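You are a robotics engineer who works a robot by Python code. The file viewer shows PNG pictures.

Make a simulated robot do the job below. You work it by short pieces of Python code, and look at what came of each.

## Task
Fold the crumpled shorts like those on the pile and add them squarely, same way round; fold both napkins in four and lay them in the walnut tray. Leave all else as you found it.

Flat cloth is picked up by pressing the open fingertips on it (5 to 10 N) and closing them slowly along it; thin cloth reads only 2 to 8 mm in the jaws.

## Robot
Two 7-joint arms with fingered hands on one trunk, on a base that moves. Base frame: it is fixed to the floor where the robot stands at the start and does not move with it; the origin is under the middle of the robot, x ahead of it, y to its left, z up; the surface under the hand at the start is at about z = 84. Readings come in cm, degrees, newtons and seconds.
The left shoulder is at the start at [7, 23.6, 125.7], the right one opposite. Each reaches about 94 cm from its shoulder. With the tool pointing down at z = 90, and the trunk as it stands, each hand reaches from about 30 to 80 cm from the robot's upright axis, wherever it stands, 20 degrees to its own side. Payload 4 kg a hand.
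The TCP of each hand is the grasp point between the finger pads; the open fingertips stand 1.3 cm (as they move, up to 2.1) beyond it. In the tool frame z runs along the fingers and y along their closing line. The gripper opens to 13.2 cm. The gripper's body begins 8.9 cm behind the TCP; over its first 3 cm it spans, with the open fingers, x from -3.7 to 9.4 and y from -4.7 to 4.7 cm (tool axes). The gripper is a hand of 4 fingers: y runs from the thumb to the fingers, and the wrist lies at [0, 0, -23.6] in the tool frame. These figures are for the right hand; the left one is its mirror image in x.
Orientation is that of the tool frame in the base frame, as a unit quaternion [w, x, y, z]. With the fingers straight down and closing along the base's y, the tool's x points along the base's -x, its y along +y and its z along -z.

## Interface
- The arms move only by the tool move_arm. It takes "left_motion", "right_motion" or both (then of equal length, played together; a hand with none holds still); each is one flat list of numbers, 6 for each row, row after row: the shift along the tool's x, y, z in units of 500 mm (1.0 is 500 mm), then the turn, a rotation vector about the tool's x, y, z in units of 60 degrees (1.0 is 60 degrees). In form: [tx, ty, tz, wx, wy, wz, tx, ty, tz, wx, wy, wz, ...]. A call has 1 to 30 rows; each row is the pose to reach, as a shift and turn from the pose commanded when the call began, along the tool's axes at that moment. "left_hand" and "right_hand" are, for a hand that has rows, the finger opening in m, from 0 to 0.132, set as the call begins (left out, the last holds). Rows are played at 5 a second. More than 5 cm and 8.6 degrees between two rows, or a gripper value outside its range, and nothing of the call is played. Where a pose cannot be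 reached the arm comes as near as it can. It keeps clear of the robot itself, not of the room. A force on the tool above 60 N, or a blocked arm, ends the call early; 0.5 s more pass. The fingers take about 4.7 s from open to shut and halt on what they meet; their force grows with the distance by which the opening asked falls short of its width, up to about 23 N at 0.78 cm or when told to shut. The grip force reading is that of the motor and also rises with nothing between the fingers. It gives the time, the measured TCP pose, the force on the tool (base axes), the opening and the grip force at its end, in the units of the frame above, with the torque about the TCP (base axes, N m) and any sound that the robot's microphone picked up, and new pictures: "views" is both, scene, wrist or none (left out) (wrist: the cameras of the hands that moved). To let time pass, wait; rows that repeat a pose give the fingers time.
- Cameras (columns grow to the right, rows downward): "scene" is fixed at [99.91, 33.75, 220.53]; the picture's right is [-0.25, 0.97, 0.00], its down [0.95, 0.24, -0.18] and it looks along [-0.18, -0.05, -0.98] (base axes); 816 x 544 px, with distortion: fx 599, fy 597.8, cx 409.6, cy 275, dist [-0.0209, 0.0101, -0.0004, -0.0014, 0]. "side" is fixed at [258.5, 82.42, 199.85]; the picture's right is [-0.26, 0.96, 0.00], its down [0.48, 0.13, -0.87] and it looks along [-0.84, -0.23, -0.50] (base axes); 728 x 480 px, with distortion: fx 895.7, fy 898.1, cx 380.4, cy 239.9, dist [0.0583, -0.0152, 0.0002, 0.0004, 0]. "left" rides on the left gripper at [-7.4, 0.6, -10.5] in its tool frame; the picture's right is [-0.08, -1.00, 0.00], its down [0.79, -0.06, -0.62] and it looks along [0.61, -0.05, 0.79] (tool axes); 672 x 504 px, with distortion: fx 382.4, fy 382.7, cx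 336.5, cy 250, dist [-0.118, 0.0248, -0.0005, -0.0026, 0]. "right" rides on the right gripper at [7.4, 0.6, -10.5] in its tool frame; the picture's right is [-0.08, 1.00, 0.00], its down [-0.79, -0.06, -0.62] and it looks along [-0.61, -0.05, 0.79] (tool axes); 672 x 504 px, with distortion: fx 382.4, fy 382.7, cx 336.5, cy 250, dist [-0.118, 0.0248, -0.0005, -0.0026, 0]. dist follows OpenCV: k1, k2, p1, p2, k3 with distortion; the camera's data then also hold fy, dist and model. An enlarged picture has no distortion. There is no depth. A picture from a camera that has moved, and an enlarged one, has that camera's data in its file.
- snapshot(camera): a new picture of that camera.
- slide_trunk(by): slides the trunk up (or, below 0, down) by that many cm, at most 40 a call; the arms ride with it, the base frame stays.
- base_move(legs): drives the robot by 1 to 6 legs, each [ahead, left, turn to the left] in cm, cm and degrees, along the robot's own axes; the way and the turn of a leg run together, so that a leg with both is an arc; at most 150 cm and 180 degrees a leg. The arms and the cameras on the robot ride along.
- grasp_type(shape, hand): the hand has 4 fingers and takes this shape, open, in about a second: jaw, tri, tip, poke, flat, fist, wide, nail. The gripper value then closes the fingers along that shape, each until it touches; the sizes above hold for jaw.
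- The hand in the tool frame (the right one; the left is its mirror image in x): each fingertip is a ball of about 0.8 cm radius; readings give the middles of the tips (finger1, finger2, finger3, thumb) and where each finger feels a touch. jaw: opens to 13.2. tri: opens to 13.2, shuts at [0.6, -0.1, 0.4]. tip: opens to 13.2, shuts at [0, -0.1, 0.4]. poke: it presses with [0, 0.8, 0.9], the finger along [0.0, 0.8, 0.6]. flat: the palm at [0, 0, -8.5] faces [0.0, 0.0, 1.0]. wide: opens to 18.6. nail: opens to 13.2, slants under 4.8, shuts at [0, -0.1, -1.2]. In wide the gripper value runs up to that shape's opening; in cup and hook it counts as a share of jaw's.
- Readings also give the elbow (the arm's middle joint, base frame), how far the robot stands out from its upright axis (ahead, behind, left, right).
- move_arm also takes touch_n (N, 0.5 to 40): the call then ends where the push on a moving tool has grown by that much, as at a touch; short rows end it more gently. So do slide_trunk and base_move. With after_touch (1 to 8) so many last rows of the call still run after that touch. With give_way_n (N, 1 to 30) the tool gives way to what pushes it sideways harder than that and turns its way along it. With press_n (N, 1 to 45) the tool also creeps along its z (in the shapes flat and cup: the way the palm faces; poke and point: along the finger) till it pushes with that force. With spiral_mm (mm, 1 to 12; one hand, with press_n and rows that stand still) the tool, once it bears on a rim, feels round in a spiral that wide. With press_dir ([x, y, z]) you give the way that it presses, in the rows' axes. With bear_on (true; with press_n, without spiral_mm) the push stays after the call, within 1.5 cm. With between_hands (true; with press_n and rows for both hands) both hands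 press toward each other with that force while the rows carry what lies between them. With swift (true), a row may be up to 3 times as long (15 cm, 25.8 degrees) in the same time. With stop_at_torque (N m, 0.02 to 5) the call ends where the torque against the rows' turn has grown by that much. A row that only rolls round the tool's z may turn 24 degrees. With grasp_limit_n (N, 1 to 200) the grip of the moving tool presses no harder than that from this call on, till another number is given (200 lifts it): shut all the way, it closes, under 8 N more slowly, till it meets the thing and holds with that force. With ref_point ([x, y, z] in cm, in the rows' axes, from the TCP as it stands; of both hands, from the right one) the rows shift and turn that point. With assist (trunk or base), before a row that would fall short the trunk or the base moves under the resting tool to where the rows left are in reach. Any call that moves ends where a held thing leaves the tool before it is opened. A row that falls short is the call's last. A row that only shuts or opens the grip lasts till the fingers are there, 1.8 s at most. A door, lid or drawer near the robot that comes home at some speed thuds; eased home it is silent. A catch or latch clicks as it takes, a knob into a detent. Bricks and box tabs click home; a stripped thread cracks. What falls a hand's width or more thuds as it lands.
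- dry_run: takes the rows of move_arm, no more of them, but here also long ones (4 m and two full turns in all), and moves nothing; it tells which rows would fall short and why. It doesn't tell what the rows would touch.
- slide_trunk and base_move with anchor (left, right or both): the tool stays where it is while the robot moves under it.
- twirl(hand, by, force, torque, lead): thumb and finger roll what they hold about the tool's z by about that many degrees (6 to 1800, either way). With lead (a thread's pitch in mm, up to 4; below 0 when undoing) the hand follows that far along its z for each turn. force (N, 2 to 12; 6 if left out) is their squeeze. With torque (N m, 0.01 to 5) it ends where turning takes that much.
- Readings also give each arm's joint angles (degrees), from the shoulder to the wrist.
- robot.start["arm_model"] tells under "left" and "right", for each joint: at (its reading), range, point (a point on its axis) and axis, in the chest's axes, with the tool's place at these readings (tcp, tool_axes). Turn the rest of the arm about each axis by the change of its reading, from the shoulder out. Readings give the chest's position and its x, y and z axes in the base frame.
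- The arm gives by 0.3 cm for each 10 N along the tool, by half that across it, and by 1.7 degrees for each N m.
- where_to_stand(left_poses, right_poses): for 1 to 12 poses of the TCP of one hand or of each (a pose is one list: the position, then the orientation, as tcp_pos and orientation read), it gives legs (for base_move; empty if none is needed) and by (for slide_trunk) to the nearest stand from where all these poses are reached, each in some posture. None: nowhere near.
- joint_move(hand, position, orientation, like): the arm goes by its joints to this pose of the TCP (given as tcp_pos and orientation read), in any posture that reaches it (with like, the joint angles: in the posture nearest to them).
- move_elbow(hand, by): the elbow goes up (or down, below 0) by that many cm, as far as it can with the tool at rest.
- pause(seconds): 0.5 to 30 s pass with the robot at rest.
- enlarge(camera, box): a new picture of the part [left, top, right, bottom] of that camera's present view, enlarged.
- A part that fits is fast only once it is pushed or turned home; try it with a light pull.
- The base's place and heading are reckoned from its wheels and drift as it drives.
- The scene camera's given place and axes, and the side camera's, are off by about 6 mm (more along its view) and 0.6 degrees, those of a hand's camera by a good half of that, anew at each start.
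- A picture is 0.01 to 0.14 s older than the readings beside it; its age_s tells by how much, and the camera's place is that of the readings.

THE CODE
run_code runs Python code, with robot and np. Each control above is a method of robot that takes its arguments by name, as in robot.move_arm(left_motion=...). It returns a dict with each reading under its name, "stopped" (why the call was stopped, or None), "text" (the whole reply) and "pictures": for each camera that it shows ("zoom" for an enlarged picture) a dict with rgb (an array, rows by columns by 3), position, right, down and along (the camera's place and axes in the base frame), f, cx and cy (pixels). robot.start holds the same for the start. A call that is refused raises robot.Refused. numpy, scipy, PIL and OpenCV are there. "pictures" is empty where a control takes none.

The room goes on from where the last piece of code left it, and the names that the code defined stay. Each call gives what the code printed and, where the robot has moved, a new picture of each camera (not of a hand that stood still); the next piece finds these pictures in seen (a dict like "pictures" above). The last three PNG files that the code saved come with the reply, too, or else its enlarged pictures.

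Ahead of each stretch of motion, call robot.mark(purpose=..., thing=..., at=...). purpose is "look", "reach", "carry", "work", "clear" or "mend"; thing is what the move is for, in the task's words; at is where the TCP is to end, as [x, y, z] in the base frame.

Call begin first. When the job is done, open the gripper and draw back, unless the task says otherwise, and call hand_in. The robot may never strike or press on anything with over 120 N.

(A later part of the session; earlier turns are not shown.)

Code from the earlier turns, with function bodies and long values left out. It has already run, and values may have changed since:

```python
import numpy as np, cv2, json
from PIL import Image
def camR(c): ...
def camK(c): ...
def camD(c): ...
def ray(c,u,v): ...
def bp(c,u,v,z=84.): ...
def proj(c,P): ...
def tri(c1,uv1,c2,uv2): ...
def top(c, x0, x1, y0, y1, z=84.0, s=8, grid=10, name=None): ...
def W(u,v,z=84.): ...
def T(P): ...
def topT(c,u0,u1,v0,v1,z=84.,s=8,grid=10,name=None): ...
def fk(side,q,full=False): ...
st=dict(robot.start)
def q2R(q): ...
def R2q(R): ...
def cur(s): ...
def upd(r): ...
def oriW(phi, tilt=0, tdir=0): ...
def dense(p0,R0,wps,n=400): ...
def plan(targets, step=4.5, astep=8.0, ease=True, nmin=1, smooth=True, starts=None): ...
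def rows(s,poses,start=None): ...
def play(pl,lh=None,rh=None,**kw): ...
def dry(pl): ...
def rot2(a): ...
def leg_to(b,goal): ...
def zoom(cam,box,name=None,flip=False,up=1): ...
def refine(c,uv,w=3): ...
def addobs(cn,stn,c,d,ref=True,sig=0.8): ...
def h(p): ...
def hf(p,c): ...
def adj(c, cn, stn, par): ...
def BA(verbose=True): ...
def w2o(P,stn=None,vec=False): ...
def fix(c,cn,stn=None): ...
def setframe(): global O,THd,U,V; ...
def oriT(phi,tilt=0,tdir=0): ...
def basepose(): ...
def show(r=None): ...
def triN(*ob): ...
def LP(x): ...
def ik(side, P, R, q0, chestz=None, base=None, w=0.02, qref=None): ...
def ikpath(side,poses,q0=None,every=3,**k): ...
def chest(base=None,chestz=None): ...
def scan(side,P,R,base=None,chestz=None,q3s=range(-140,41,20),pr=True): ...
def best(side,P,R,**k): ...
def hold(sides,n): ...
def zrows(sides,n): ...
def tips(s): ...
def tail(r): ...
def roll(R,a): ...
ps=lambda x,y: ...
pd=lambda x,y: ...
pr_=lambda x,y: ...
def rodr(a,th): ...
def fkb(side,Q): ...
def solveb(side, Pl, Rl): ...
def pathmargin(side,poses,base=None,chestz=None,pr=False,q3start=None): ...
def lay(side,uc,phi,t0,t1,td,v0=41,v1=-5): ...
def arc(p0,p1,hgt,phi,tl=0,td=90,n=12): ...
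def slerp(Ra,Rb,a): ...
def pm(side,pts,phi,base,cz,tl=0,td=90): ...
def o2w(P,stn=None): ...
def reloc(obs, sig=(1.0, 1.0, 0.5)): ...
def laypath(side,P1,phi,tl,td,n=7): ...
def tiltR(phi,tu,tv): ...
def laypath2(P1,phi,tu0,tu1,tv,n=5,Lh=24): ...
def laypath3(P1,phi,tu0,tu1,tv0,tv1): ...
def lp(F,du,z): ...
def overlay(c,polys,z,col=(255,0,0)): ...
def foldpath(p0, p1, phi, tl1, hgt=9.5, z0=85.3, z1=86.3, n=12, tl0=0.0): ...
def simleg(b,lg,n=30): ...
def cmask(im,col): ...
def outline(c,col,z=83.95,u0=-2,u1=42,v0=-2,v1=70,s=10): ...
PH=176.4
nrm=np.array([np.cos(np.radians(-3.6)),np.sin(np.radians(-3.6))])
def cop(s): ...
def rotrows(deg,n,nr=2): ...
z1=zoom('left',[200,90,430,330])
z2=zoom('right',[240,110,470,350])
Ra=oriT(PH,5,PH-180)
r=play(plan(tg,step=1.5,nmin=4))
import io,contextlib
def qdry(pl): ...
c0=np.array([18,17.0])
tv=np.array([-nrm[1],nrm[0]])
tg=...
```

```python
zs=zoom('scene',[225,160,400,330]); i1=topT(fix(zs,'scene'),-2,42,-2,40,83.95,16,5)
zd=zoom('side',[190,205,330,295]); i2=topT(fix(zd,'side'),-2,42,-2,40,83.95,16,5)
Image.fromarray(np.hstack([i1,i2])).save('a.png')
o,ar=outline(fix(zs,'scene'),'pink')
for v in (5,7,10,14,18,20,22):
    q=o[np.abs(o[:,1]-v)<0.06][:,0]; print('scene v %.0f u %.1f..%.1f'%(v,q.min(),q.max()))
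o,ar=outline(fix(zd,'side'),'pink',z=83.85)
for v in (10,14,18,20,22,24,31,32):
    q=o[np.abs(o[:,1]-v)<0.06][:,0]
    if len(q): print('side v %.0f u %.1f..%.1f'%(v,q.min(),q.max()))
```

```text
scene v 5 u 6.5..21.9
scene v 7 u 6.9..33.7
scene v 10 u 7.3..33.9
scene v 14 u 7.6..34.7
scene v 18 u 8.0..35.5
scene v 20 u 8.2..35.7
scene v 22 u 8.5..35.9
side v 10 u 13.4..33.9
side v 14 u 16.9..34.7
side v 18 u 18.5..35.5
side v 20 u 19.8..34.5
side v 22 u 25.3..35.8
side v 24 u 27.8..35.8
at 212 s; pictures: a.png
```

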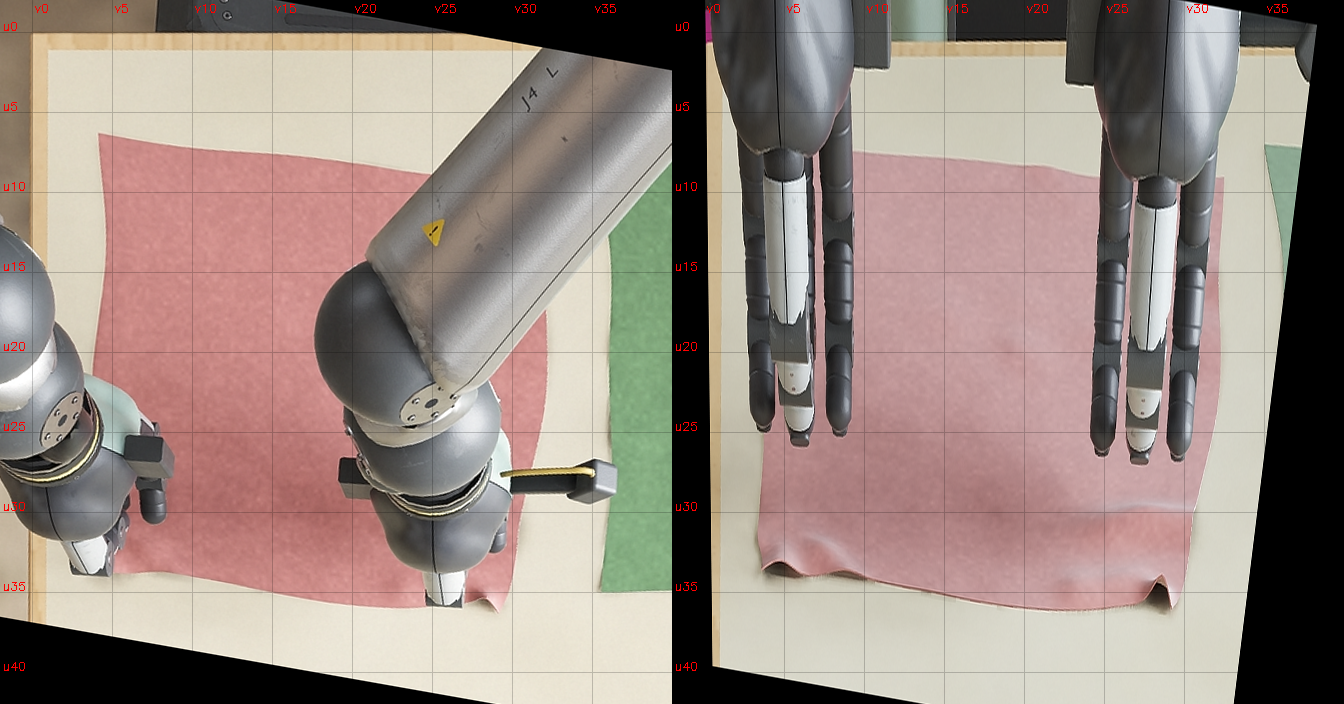

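```python
PH=175.2; nrm=np.array([np.cos(np.radians(PH-180)),np.sin(np.radians(PH-180))]); tv=np.array([-nrm[1],nrm[0]])
gR=np.array([20.35,7.3]); gL=np.array([22.45,29.05]); R0=oriT(PH,0.3,PH-180)
robot.mark(purpose='mend',thing='pink napkin',at=LP(W(*gR,85.3)))
tg={'right':[(W(gR[0]+2,gR[1]-0.1,88.3),R0),(W(*gR,86.2),R0)],'left':[(W(gL[0]+2,gL[1]-0.2,88.3),R0),(W(*gL,86.2),R0)]}
r=play(plan(tg,step=2.5,nmin=7),lh=4.2,rh=4.2); show(r)
r=upd(robot.move_arm(**zrows(['left','right'],7),press_n=9)); show(r)
for s in('left','right'): print(s,cop(s),tips(s))
```

```text
t 214.0 stopped: None base [-31.99  20.75  -4.49] chest z 133.46
  left T [22.41 28.99 86.14] phiT -184.8 tilt 0.7 F [0.1, -0.2, 0.1] w 4.23 g 0.1 q [89.1, 20.9, -118.7, 87.5, -61.0, -0.6, -23.4] elb [ 10.78  51.03 131.41]
  right T [20.29  7.33 86.24] phiT -185.0 tilt 0.3 F [-0.1, 0.3, 0.5] w 4.03 g 0.1 q [88.6, 17.9, -117.7, 86.7, -61.5, -0.2, -20.2] elb [  6.28 -13.71 131.21]
t 215.8 stopped: None base [-31.99  20.75  -4.49] chest z 133.46
  left T [22.41 29.01 85.29] phiT -184.7 tilt 0.5 F [-0.8, 0.2, 9.6] w 4.27 g 0.1 q [88.0, 20.3, -119.0, 85.7, -60.5, -0.2, -24.4] elb [ 10.74  50.71 130.8 ]
  right T [20.29  7.37 85.34] phiT -184.9 tilt 0.2 F [0.1, -0.9, 9.3] w 4.23 g 0.1 q [87.5, 17.1, -118.0, 84.7, -60.9, 0.1, -21.3] elb [  6.33 -13.3  130.49]
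left {'Ft': array([-0.5,  0.7, -9.6]), 'Mt': array([-29.2,  -4. ,   0.2]), 'y': np.float64(2.95), 'x': np.float64(-0.35)} [[19.78 31.53 84.71]
 [19.53 29.27 84.78]
 [19.33 27.02 84.77]
 [25.47 28.77 84.87]]
right {'Ft': array([ 0.9,  0.2, -9.3]), 'Mt': array([-26.1,   6.5,  -3.9]), 'y': np.float64(2.79), 'x': np.float64(0.58)} [[17.37  5.34 84.78]
 [17.37  7.67 84.88]
 [17.57  9.92 84.82]
 [23.31  7.13 85.03]]
at 216 s; pictures: scene, right, left, side
```

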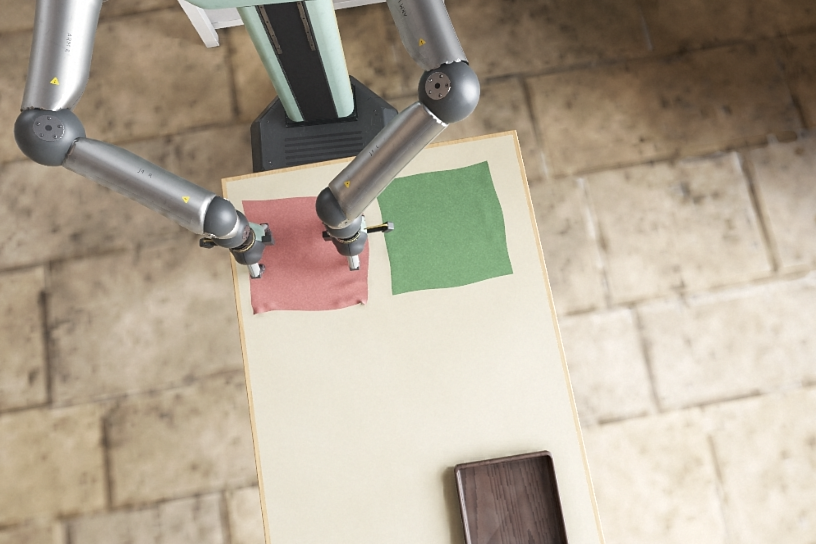

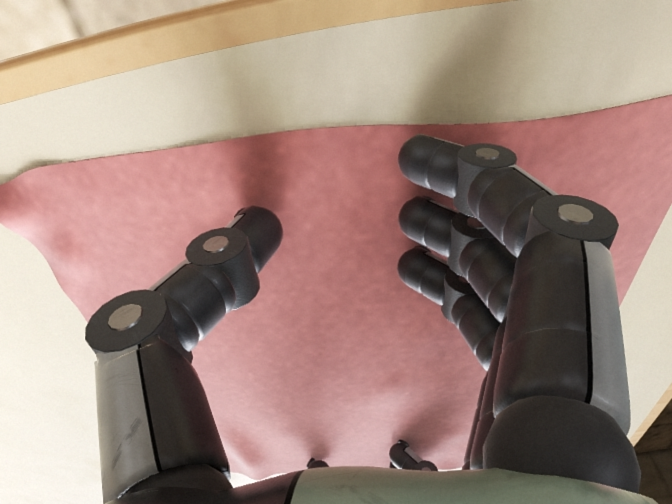

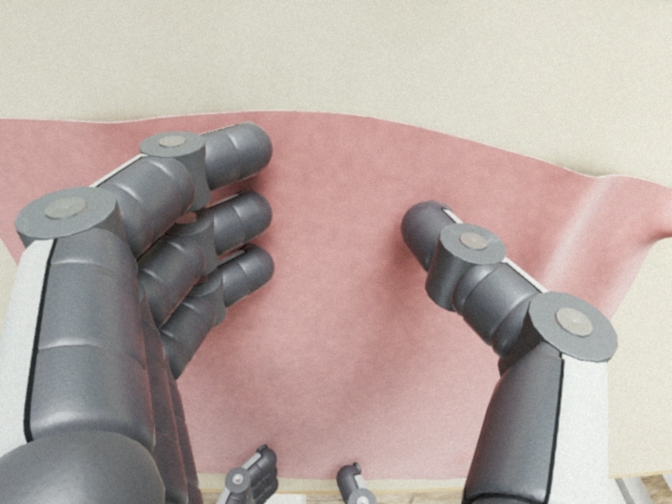

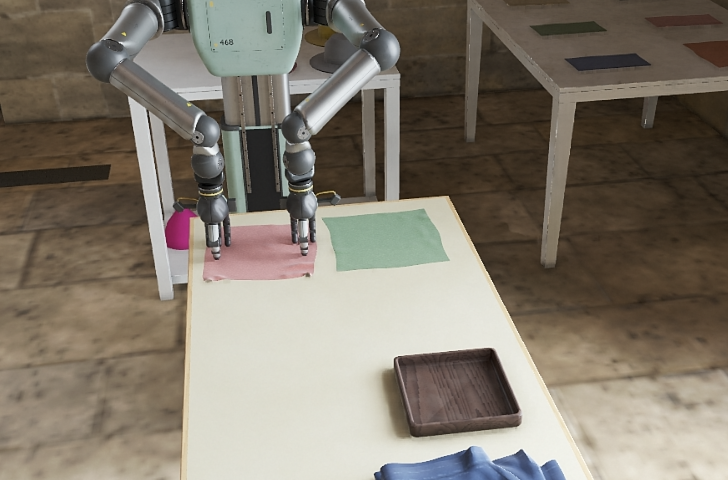

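```python
print('touch' , r.get('left_touch'), r.get('right_touch'))
r=upd(robot.move_arm(left_motion=rotrows(-1.1,2,1),right_motion=rotrows(-1.3,2,1),press_n=9)); show(r)
for s in('left','right'): print(s,cop(s),tips(s)[:,2],r.get(s+'_touch'))
z1=zoom('side',[198,240,244,270]); z2=zoom('side',[281,237,327,267]); Image.fromarray(np.hstack([z1['rgb'],z2['rgb']])).save('a.png')
```

```text
touch None None
t 216.7 stopped: None base [-31.99  20.75  -4.49] chest z 133.45
  left T [22.47 29.01 85.28] phiT -184.7 tilt 0.8 F [0.5, 0.8, 9.5] w 4.22 g 0.0 q [88.0, 19.9, -118.9, 84.6, -60.9, 1.0, -24.9] elb [ 10.86  50.45 130.8 ]
  right T [20.31  7.39 85.33] phiT -184.9 tilt 0.9 F [0.8, -0.9, 7.1] w 4.23 g 0.0 q [87.4, 16.8, -118.0, 83.9, -61.2, 1.2, -21.8] elb [  6.37 -13.2  130.5 ]
left {'Ft': array([-0.7, -0.6, -9.5]), 'Mt': array([-20.6,  -1.3,   1.1]), 'y': np.float64(2.25), 'x': np.float64(-0.04)} [84.81 84.82 84.81 84.96] None
right {'Ft': array([ 1.1, -0.4, -7.1]), 'Mt': array([0.4, 5.4, 0.1]), 'y': np.float64(0.01), 'x': np.float64(0.56)} [84.89 84.91 84.85 84.97] None
at 217 s; pictures: scene, side, a.png
```

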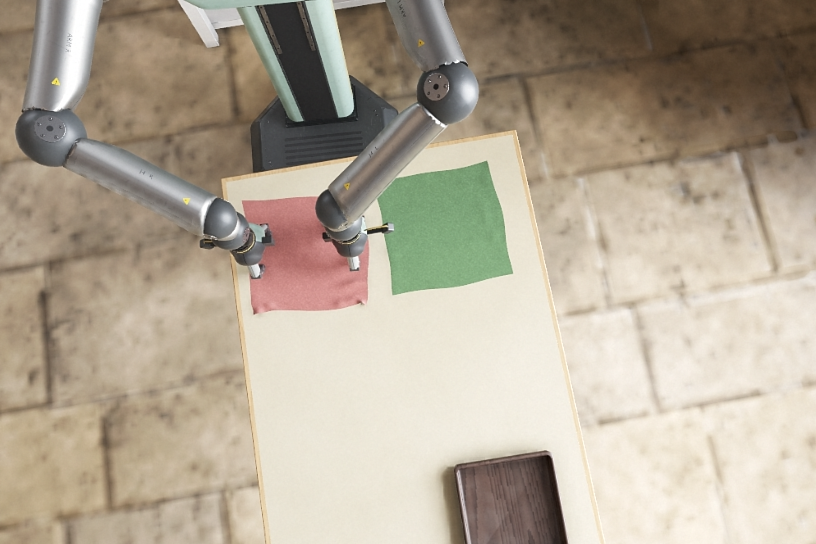

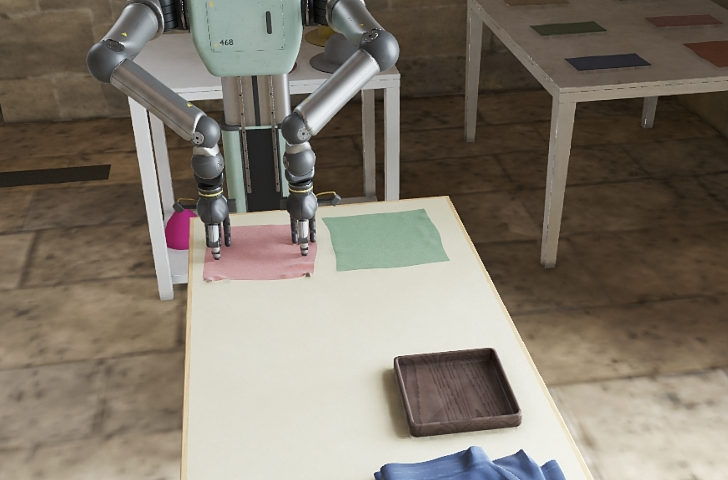

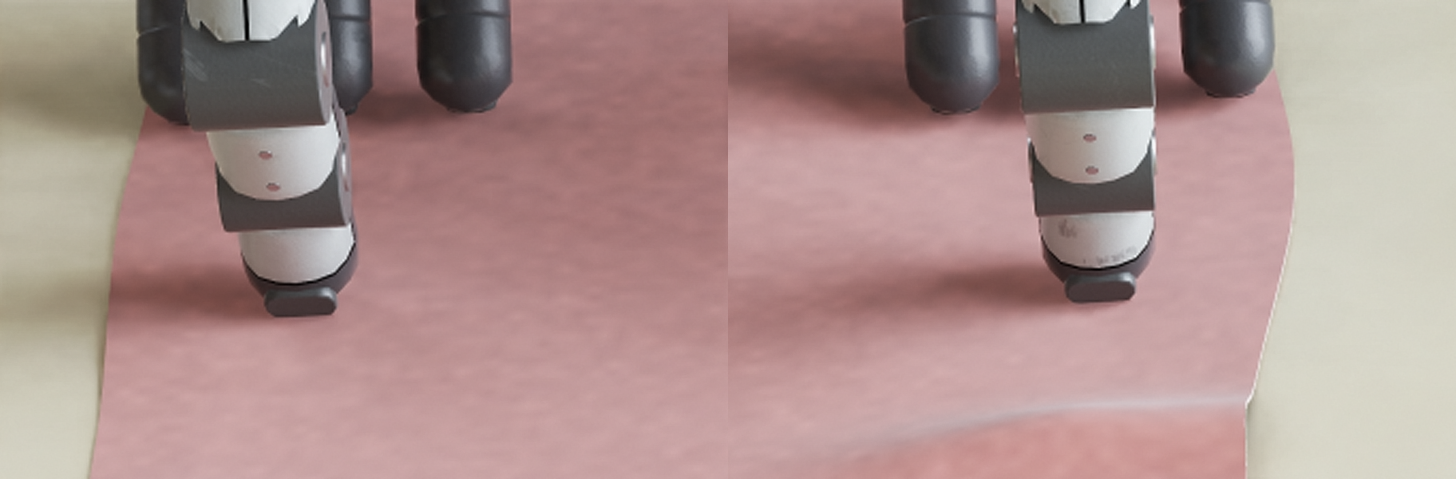

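```python
r=upd(robot.move_arm(left_motion=rotrows(-0.8,11,1),right_motion=rotrows(-0.3,11,1),left_hand=0,right_hand=0,press_n=9)); show(r)
for s in('left','right'): print(s,cop(s),st[s+'_fingertips'],r.get(s+'_touch'))
zoom('side',[190,215,330,295],'a.png',up=2)
zs=zoom('scene',[225,160,400,330]); topT(fix(zs,'scene'),-2,42,-2,40,83.95,16,5,'b.png');
```

```text
t 219.4 stopped: None base [-31.99  20.75  -4.49] chest z 133.44
  left T [22.51 28.91 85.24] phiT -184.7 tilt 1.1 F [1.4, -0.7, 7.4] w 0.0 g 22.5 q [87.8, 19.6, -118.9, 83.9, -61.1, 1.6, -25.2] elb [ 10.85  50.22 130.69]
  right T [20.34  7.45 85.35] phiT -184.9 tilt 1.2 F [-0.7, 1.0, 10.6] w 0.0 g 23.1 q [87.4, 16.8, -117.9, 83.5, -61.3, 1.6, -22.0] elb [  6.31 -13.05 130.49]
left {'Ft': array([ 1. , -1. , -7.4]), 'Mt': array([ 0.9, -2.9,  2.9]), 'y': np.float64(0.05), 'x': np.float64(-0.57)} [[-2.27, -0.83, 0.0], [0.03, 0.59, 0.54], [2.27, -0.44, 0.18], [0.02, -1.12, 0.3]] None
right {'Ft': array([ -1.2,   0.6, -10.6]), 'Mt': array([-0.3,  4.2, -1.9]), 'y': np.float64(-0.05), 'x': np.float64(0.55)} [[2.42, 0.02, 0.46], [0.0, 0.28, 0.59], [-2.35, -0.02, 0.55], [-0.03, -1.5, 0.26]] None
at 220 s; pictures: scene, right, left, side, a.png, b.png
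```

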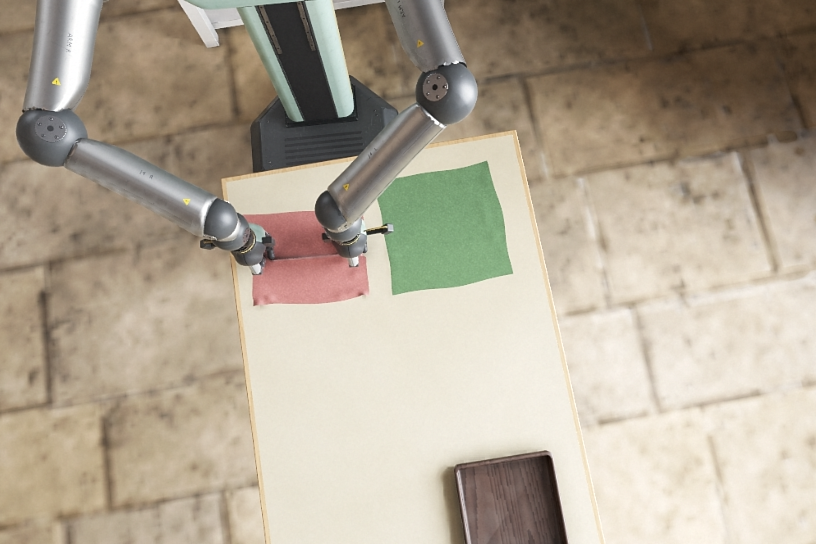

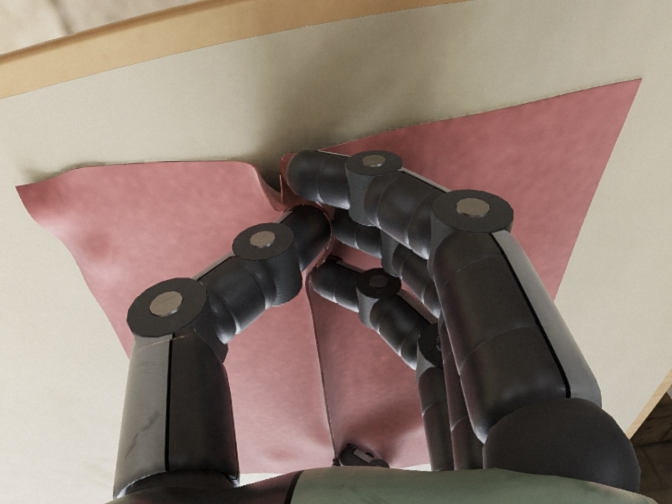

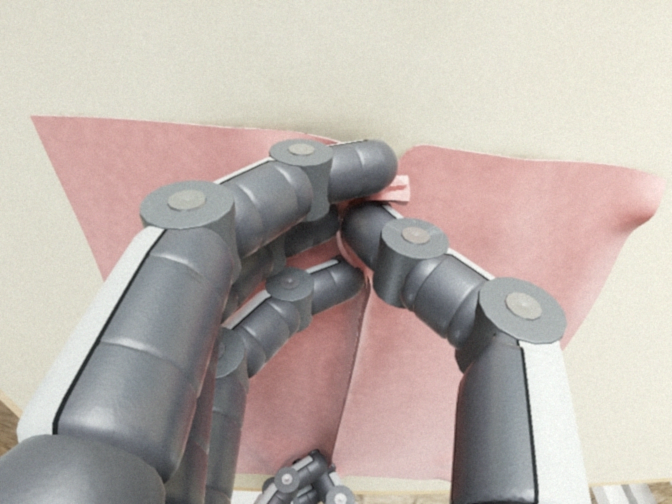

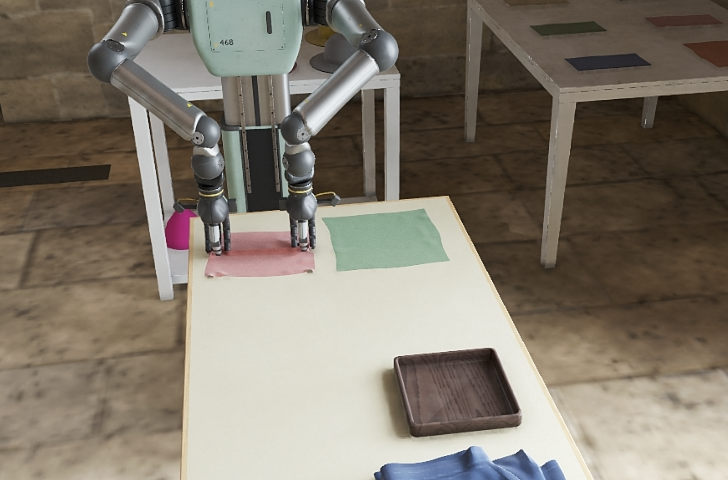

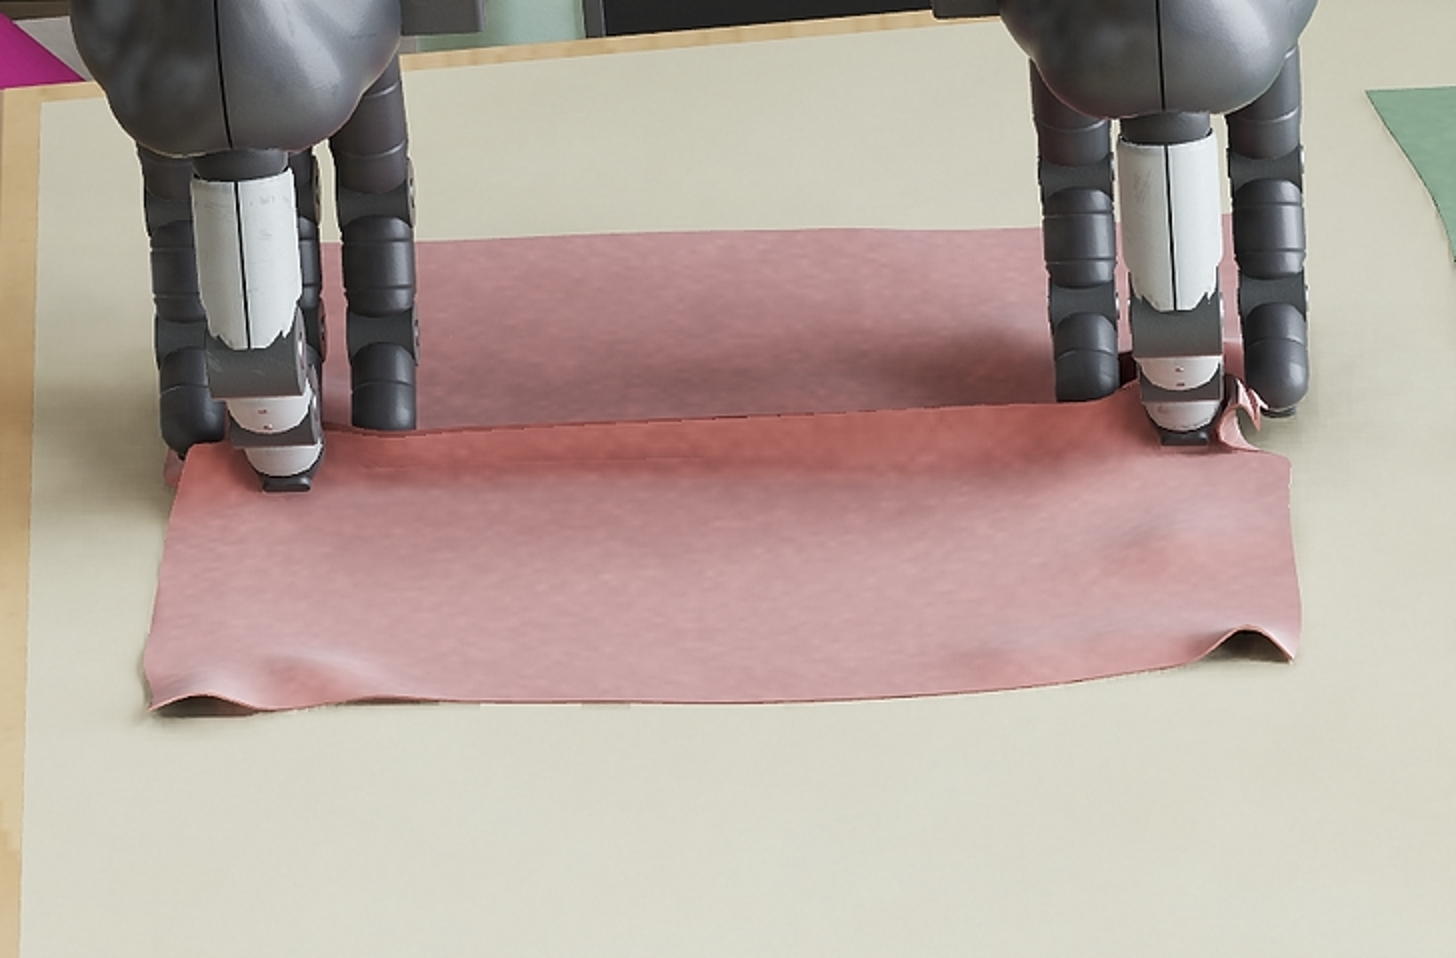

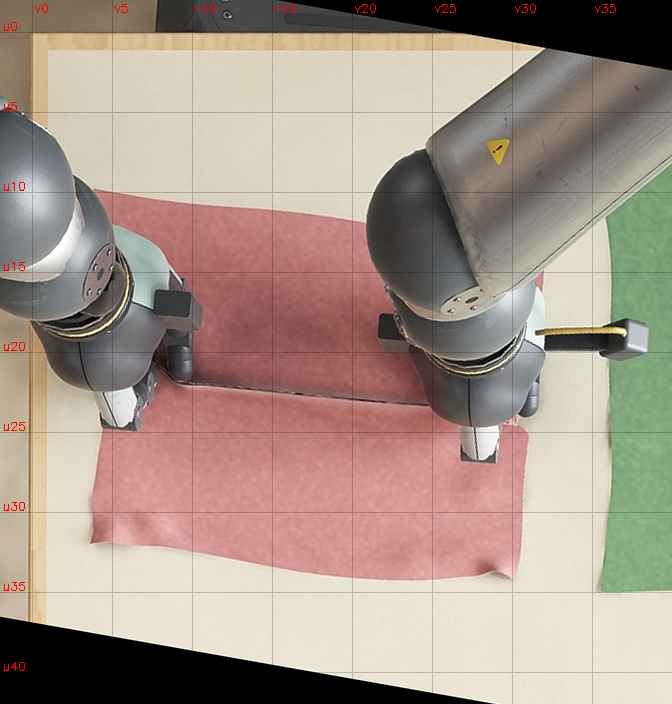

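```python
robot.mark(purpose='work',thing='pink napkin',at=LP(W(32.3,6.4,86.5)))
g0={s:T(cur(s)[0])[:2] for s in('left','right')}; R0=oriT(PH,1,PH)
tg={s:[(W(*(g0[s]-0.3*nrm),90),R0),(W(*(g0[s]-2*nrm),98.2),R0)] for s in g0}
r=play(plan(tg,step=1.6),); show(r)
zoom('side',[190,195,330,290],'a.png',up=2)
```

```text
t 222.3 stopped: None base [-31.99  20.75  -4.49] chest z 133.43
  left T [20.56 29.09 97.9 ] phiT -184.9 tilt 1.3 F [0.8, -3.5, 0.2] w 0.0 g 22.7 q [99.9, 26.2, -111.3, 99.2, -71.9, 7.1, -18.1] elb [  9.74  54.05 137.9 ]
  right T [18.36  7.81 97.75] phiT -184.5 tilt 1.4 F [-1.1, 3.6, 0.0] w 0.0 g 23.0 q [102.0, 20.7, -114.6, 98.8, -68.8, 9.0, -12.7] elb [  5.31 -15.24 139.2 ]
at 222 s; pictures: scene, right, left, side, a.png
```

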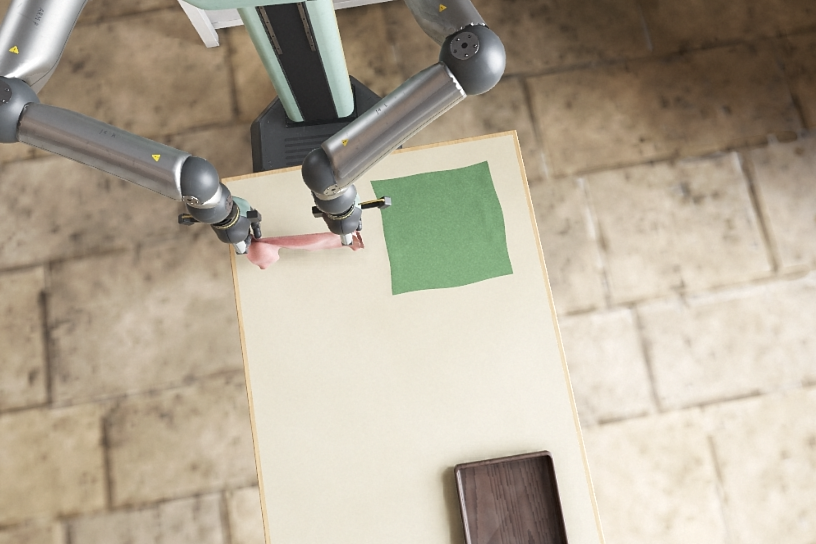

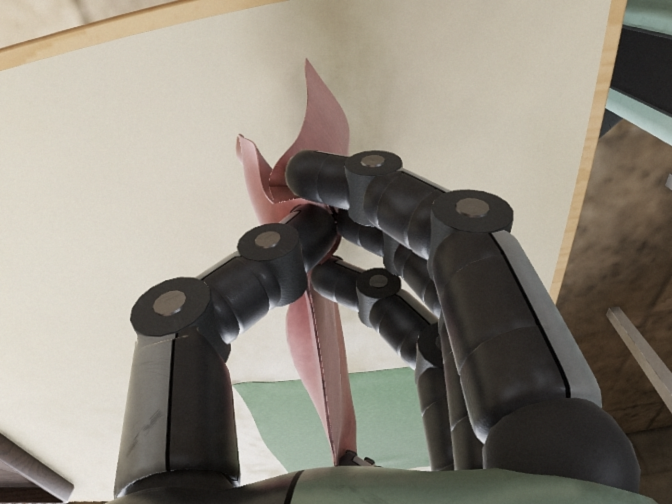

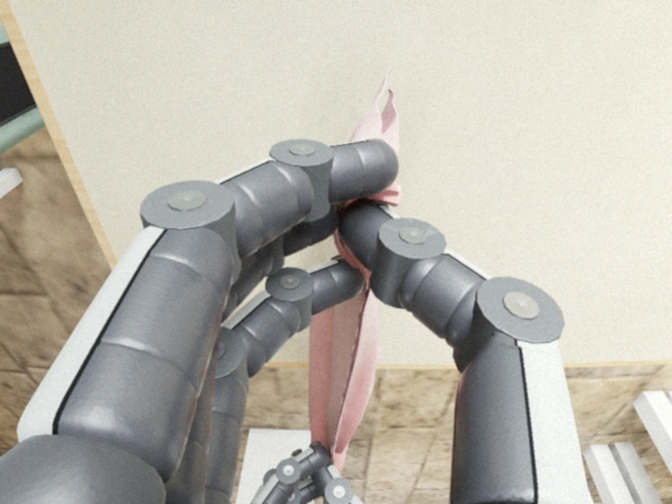

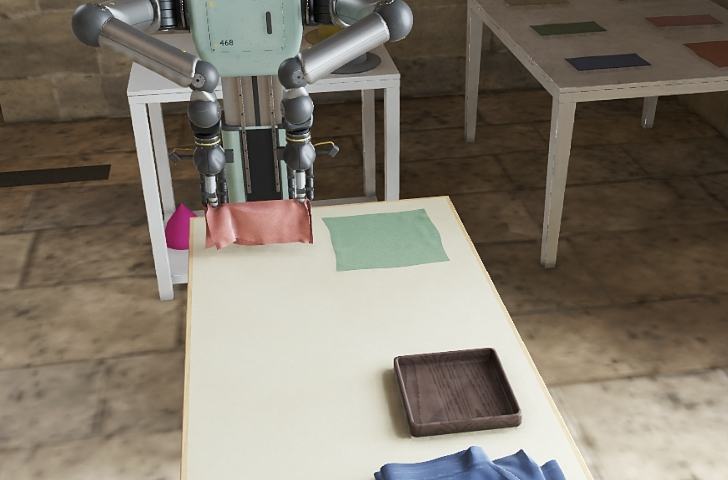

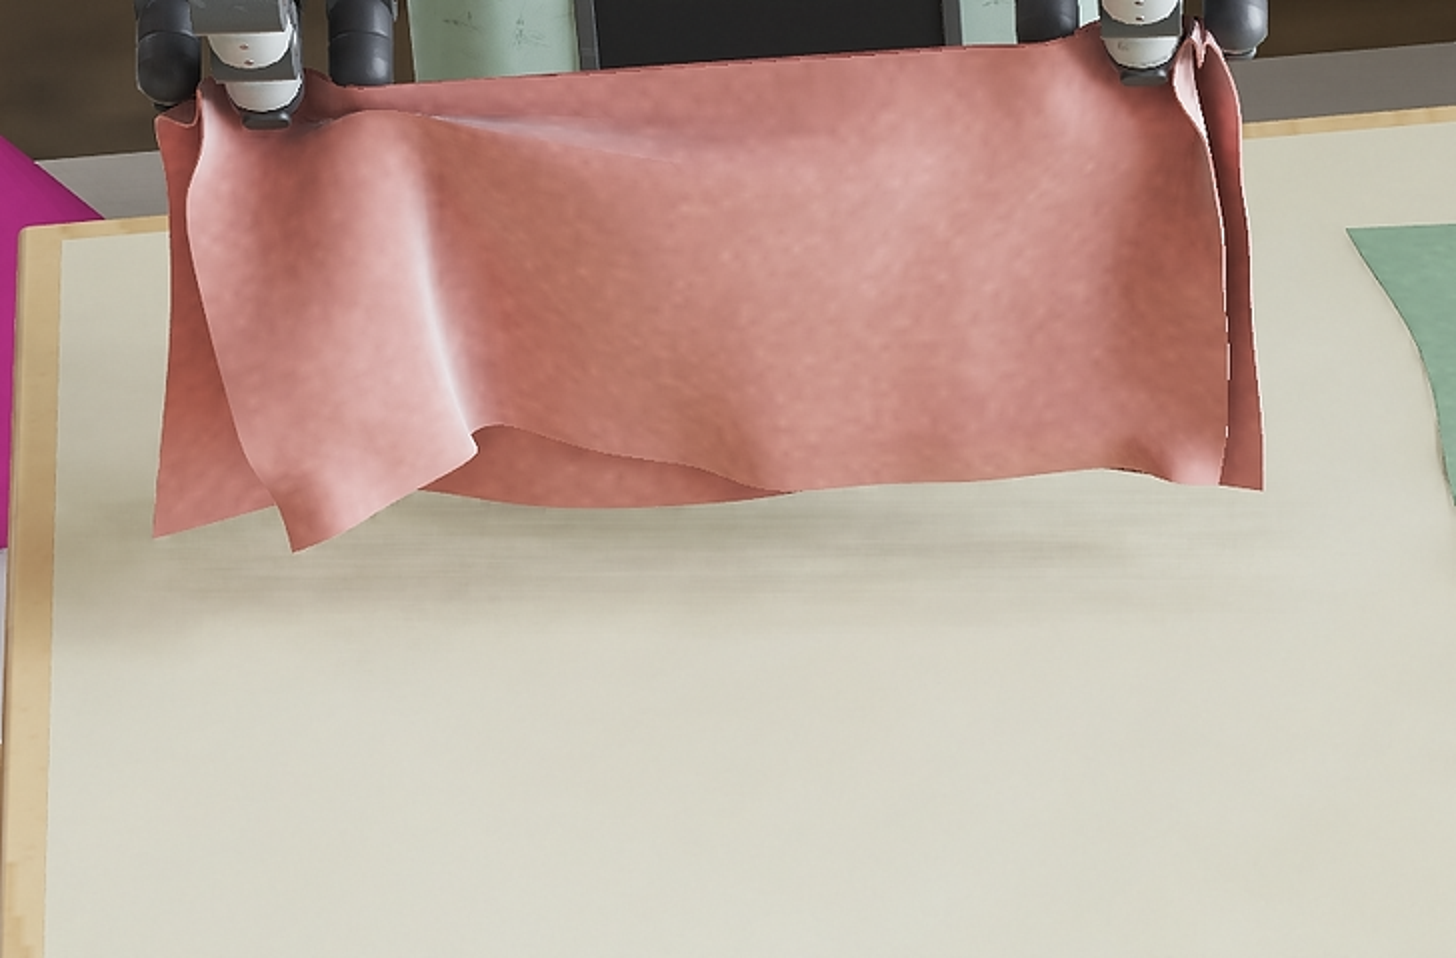

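```python
sg={'left':1,'right':-1}
def at(s,a,z,inw=0.45): return W(*(g0[s]+a*nrm-sg[s]*inw*tv),z)
Rt=lambda t: oriT(PH,t,PH-180)
tg={s:[(at(s,13.5,98.3),Rt(4))] for s in g0}
pl=plan(tg,step=2.2); print(qdry(pl)[:60])
lay={s:[(at(s,12.3,96.3),Rt(6)),(at(s,9,93.3),Rt(13)),(at(s,4.5,89.6),Rt(22)),(at(s,-0.3,86.6),Rt(30))] for s in g0}
p2=plan(lay,step=1.6,starts={s:tg[s][-1] for s in g0})
for s in g0: print(s,pathmargin(s,pl[s]+p2[s]))
robot.mark(purpose='work',thing='pink napkin',at=LP(at('right',-0.3,86.6)))
r=play(pl); show(r)
zoom('side',[190,205,330,300],'a.png',up=2)
```

```text
every row is in reach
left fingertips at the last pose, as n
left 21.51158903815429
right 21.390641556648987
t 226.0 stopped: None base [-31.99  20.75  -4.49] chest z 133.47
  left T [35.94 27.46 98.31] phiT -184.8 tilt 3.7 F [0.6, -2.6, 0.2] w 0.0 g 22.9 q [98.4, 10.4, -117.7, 60.0, -68.4, 17.0, -38.7] elb [ 11.41  44.71 137.11]
  right T [33.84  6.51 98.4 ] phiT -184.8 tilt 4.2 F [-0.7, 2.3, 0.2] w 0.0 g 23.2 q [99.6, 7.6, -119.8, 61.2, -66.4, 18.0, -33.5] elb [  7.34  -7.65 137.82]
at 226 s; pictures: scene, right, left, side, a.png
```

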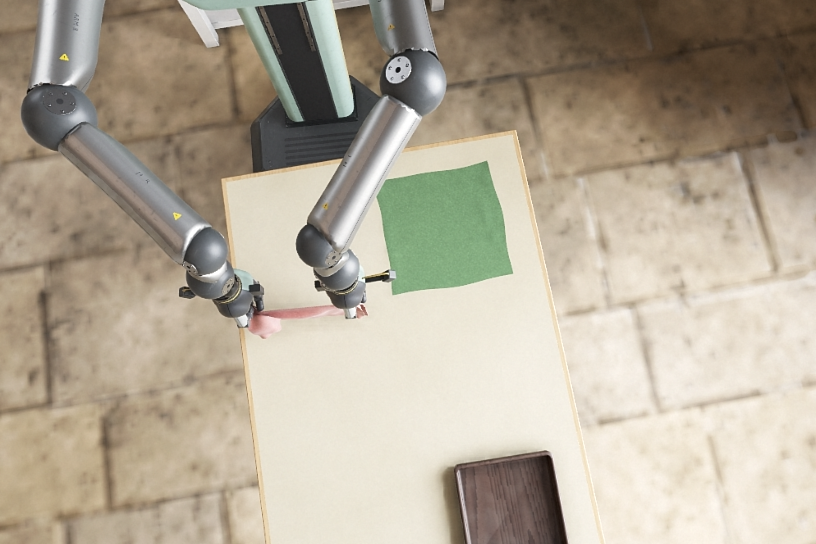

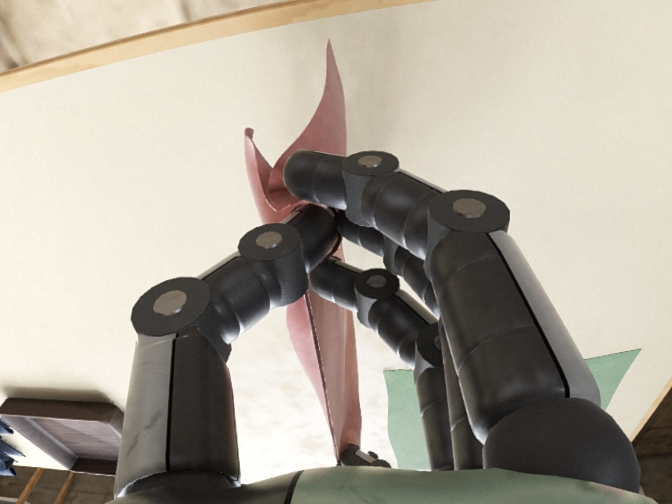

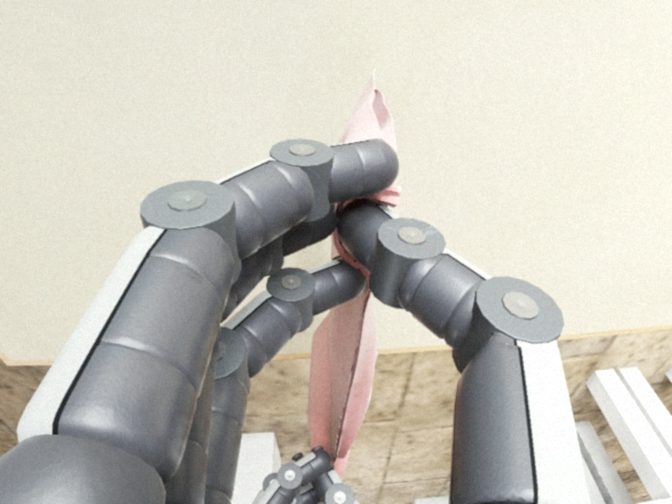

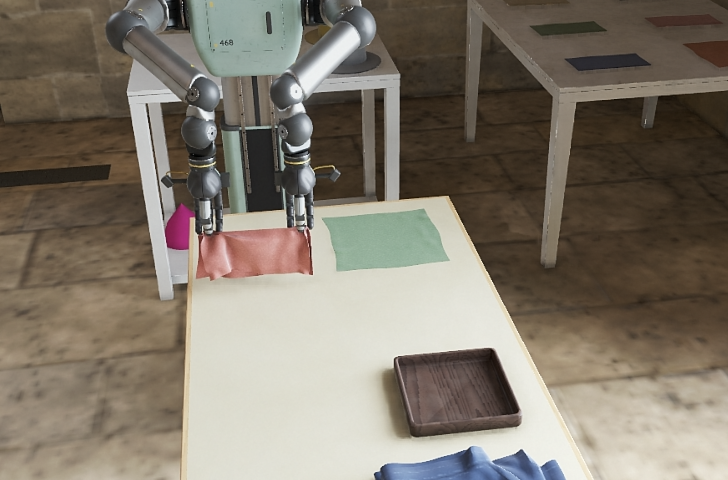

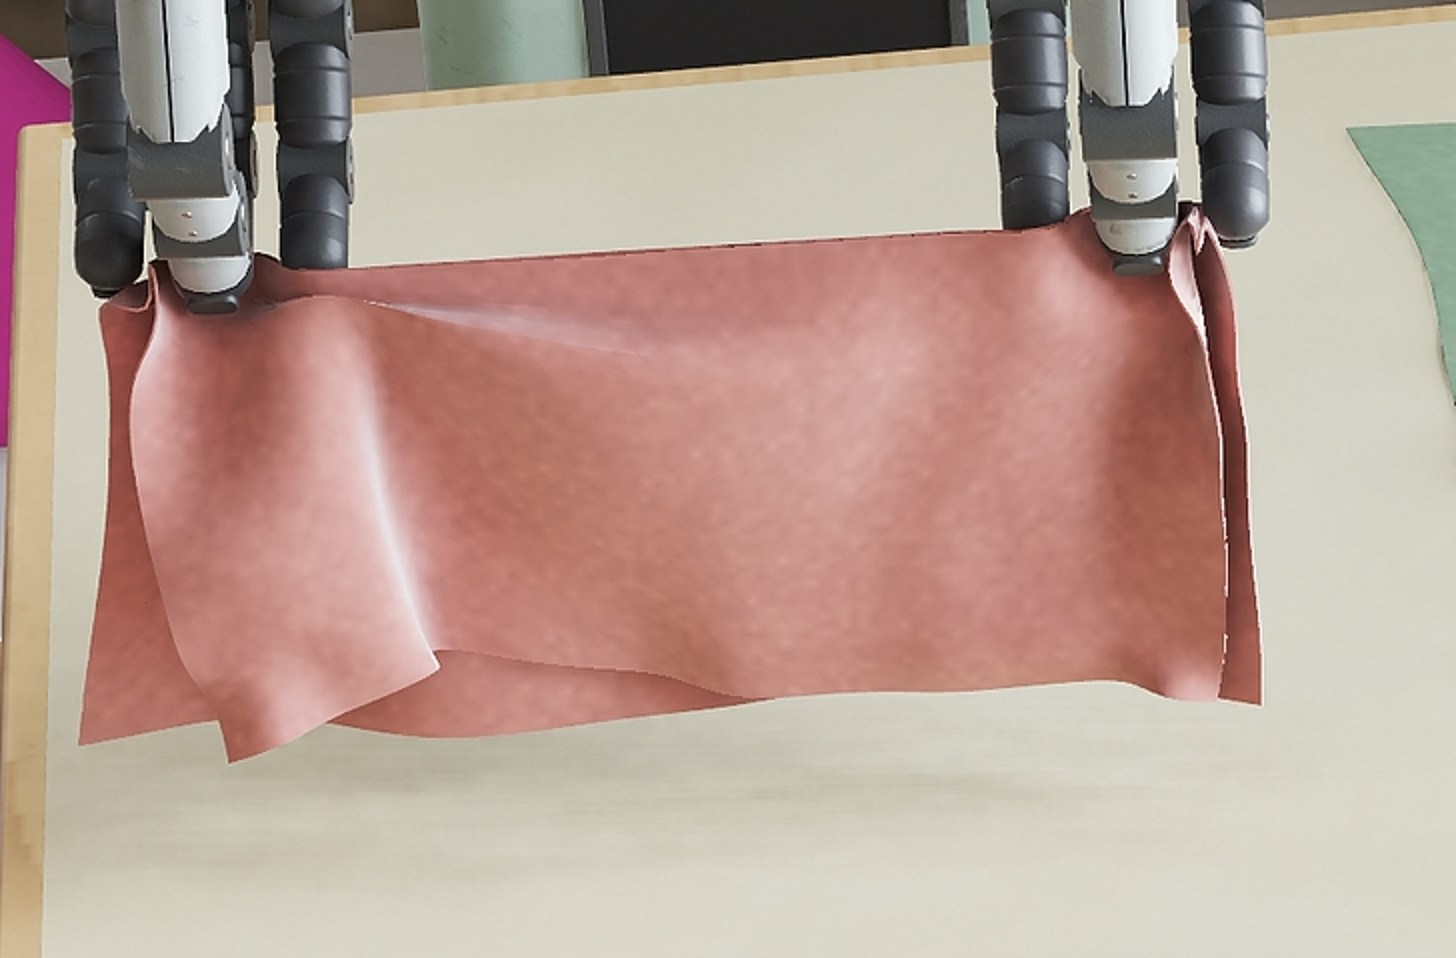

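```python
def RT(t,lean):  # t: fingers lean forward (+nrm); lean: fingers lean toward +tv
    tu=t*nrm[0]+lean*tv[0]; tw=t*nrm[1]+lean*tv[1]
    return oriT(PH,np.hypot(tu,tw),np.degrees(np.arctan2(tw,tu)))
tg={'left':[(at('left',13.5,98.0,0.7),RT(-2,4))],'right':[(at('right',13.5,98.0,0.7),RT(-2,-14))]}
pl=plan(tg,step=2,astep=4); print(qdry(pl)[:60])
r=play(pl); show(r)
zoom('side',[190,205,330,300],'a.png',up=2)
```

```text
every row is in reach
left fingertips at the last pose, as n
t 227.7 stopped: stopped in row 4 (left hand): the arm was blocked (arm near the other arm); the commanded pose is now the measured one base [-31.99  20.75  -4.49] chest z 133.46
  left T [35.96 27.26 98.19] phiT -184.7 tilt 2.2 F [0.7, -2.7, -0.1] w 0.0 g 23.1 q [97.8, 6.0, -119.9, 53.2, -71.0, 21.0, -41.3] elb [ 11.4   42.03 136.6 ]
  right T [33.87  6.73 98.13] phiT -184.8 tilt 6.3 F [-1.1, 3.1, 0.1] w 0.0 g 23.3 q [98.2, -1.6, -124.8, 49.0, -72.2, 23.9, -37.7] elb [  7.86  -2.26 136.69]
at 228 s; pictures: scene, right, side, a.png
```

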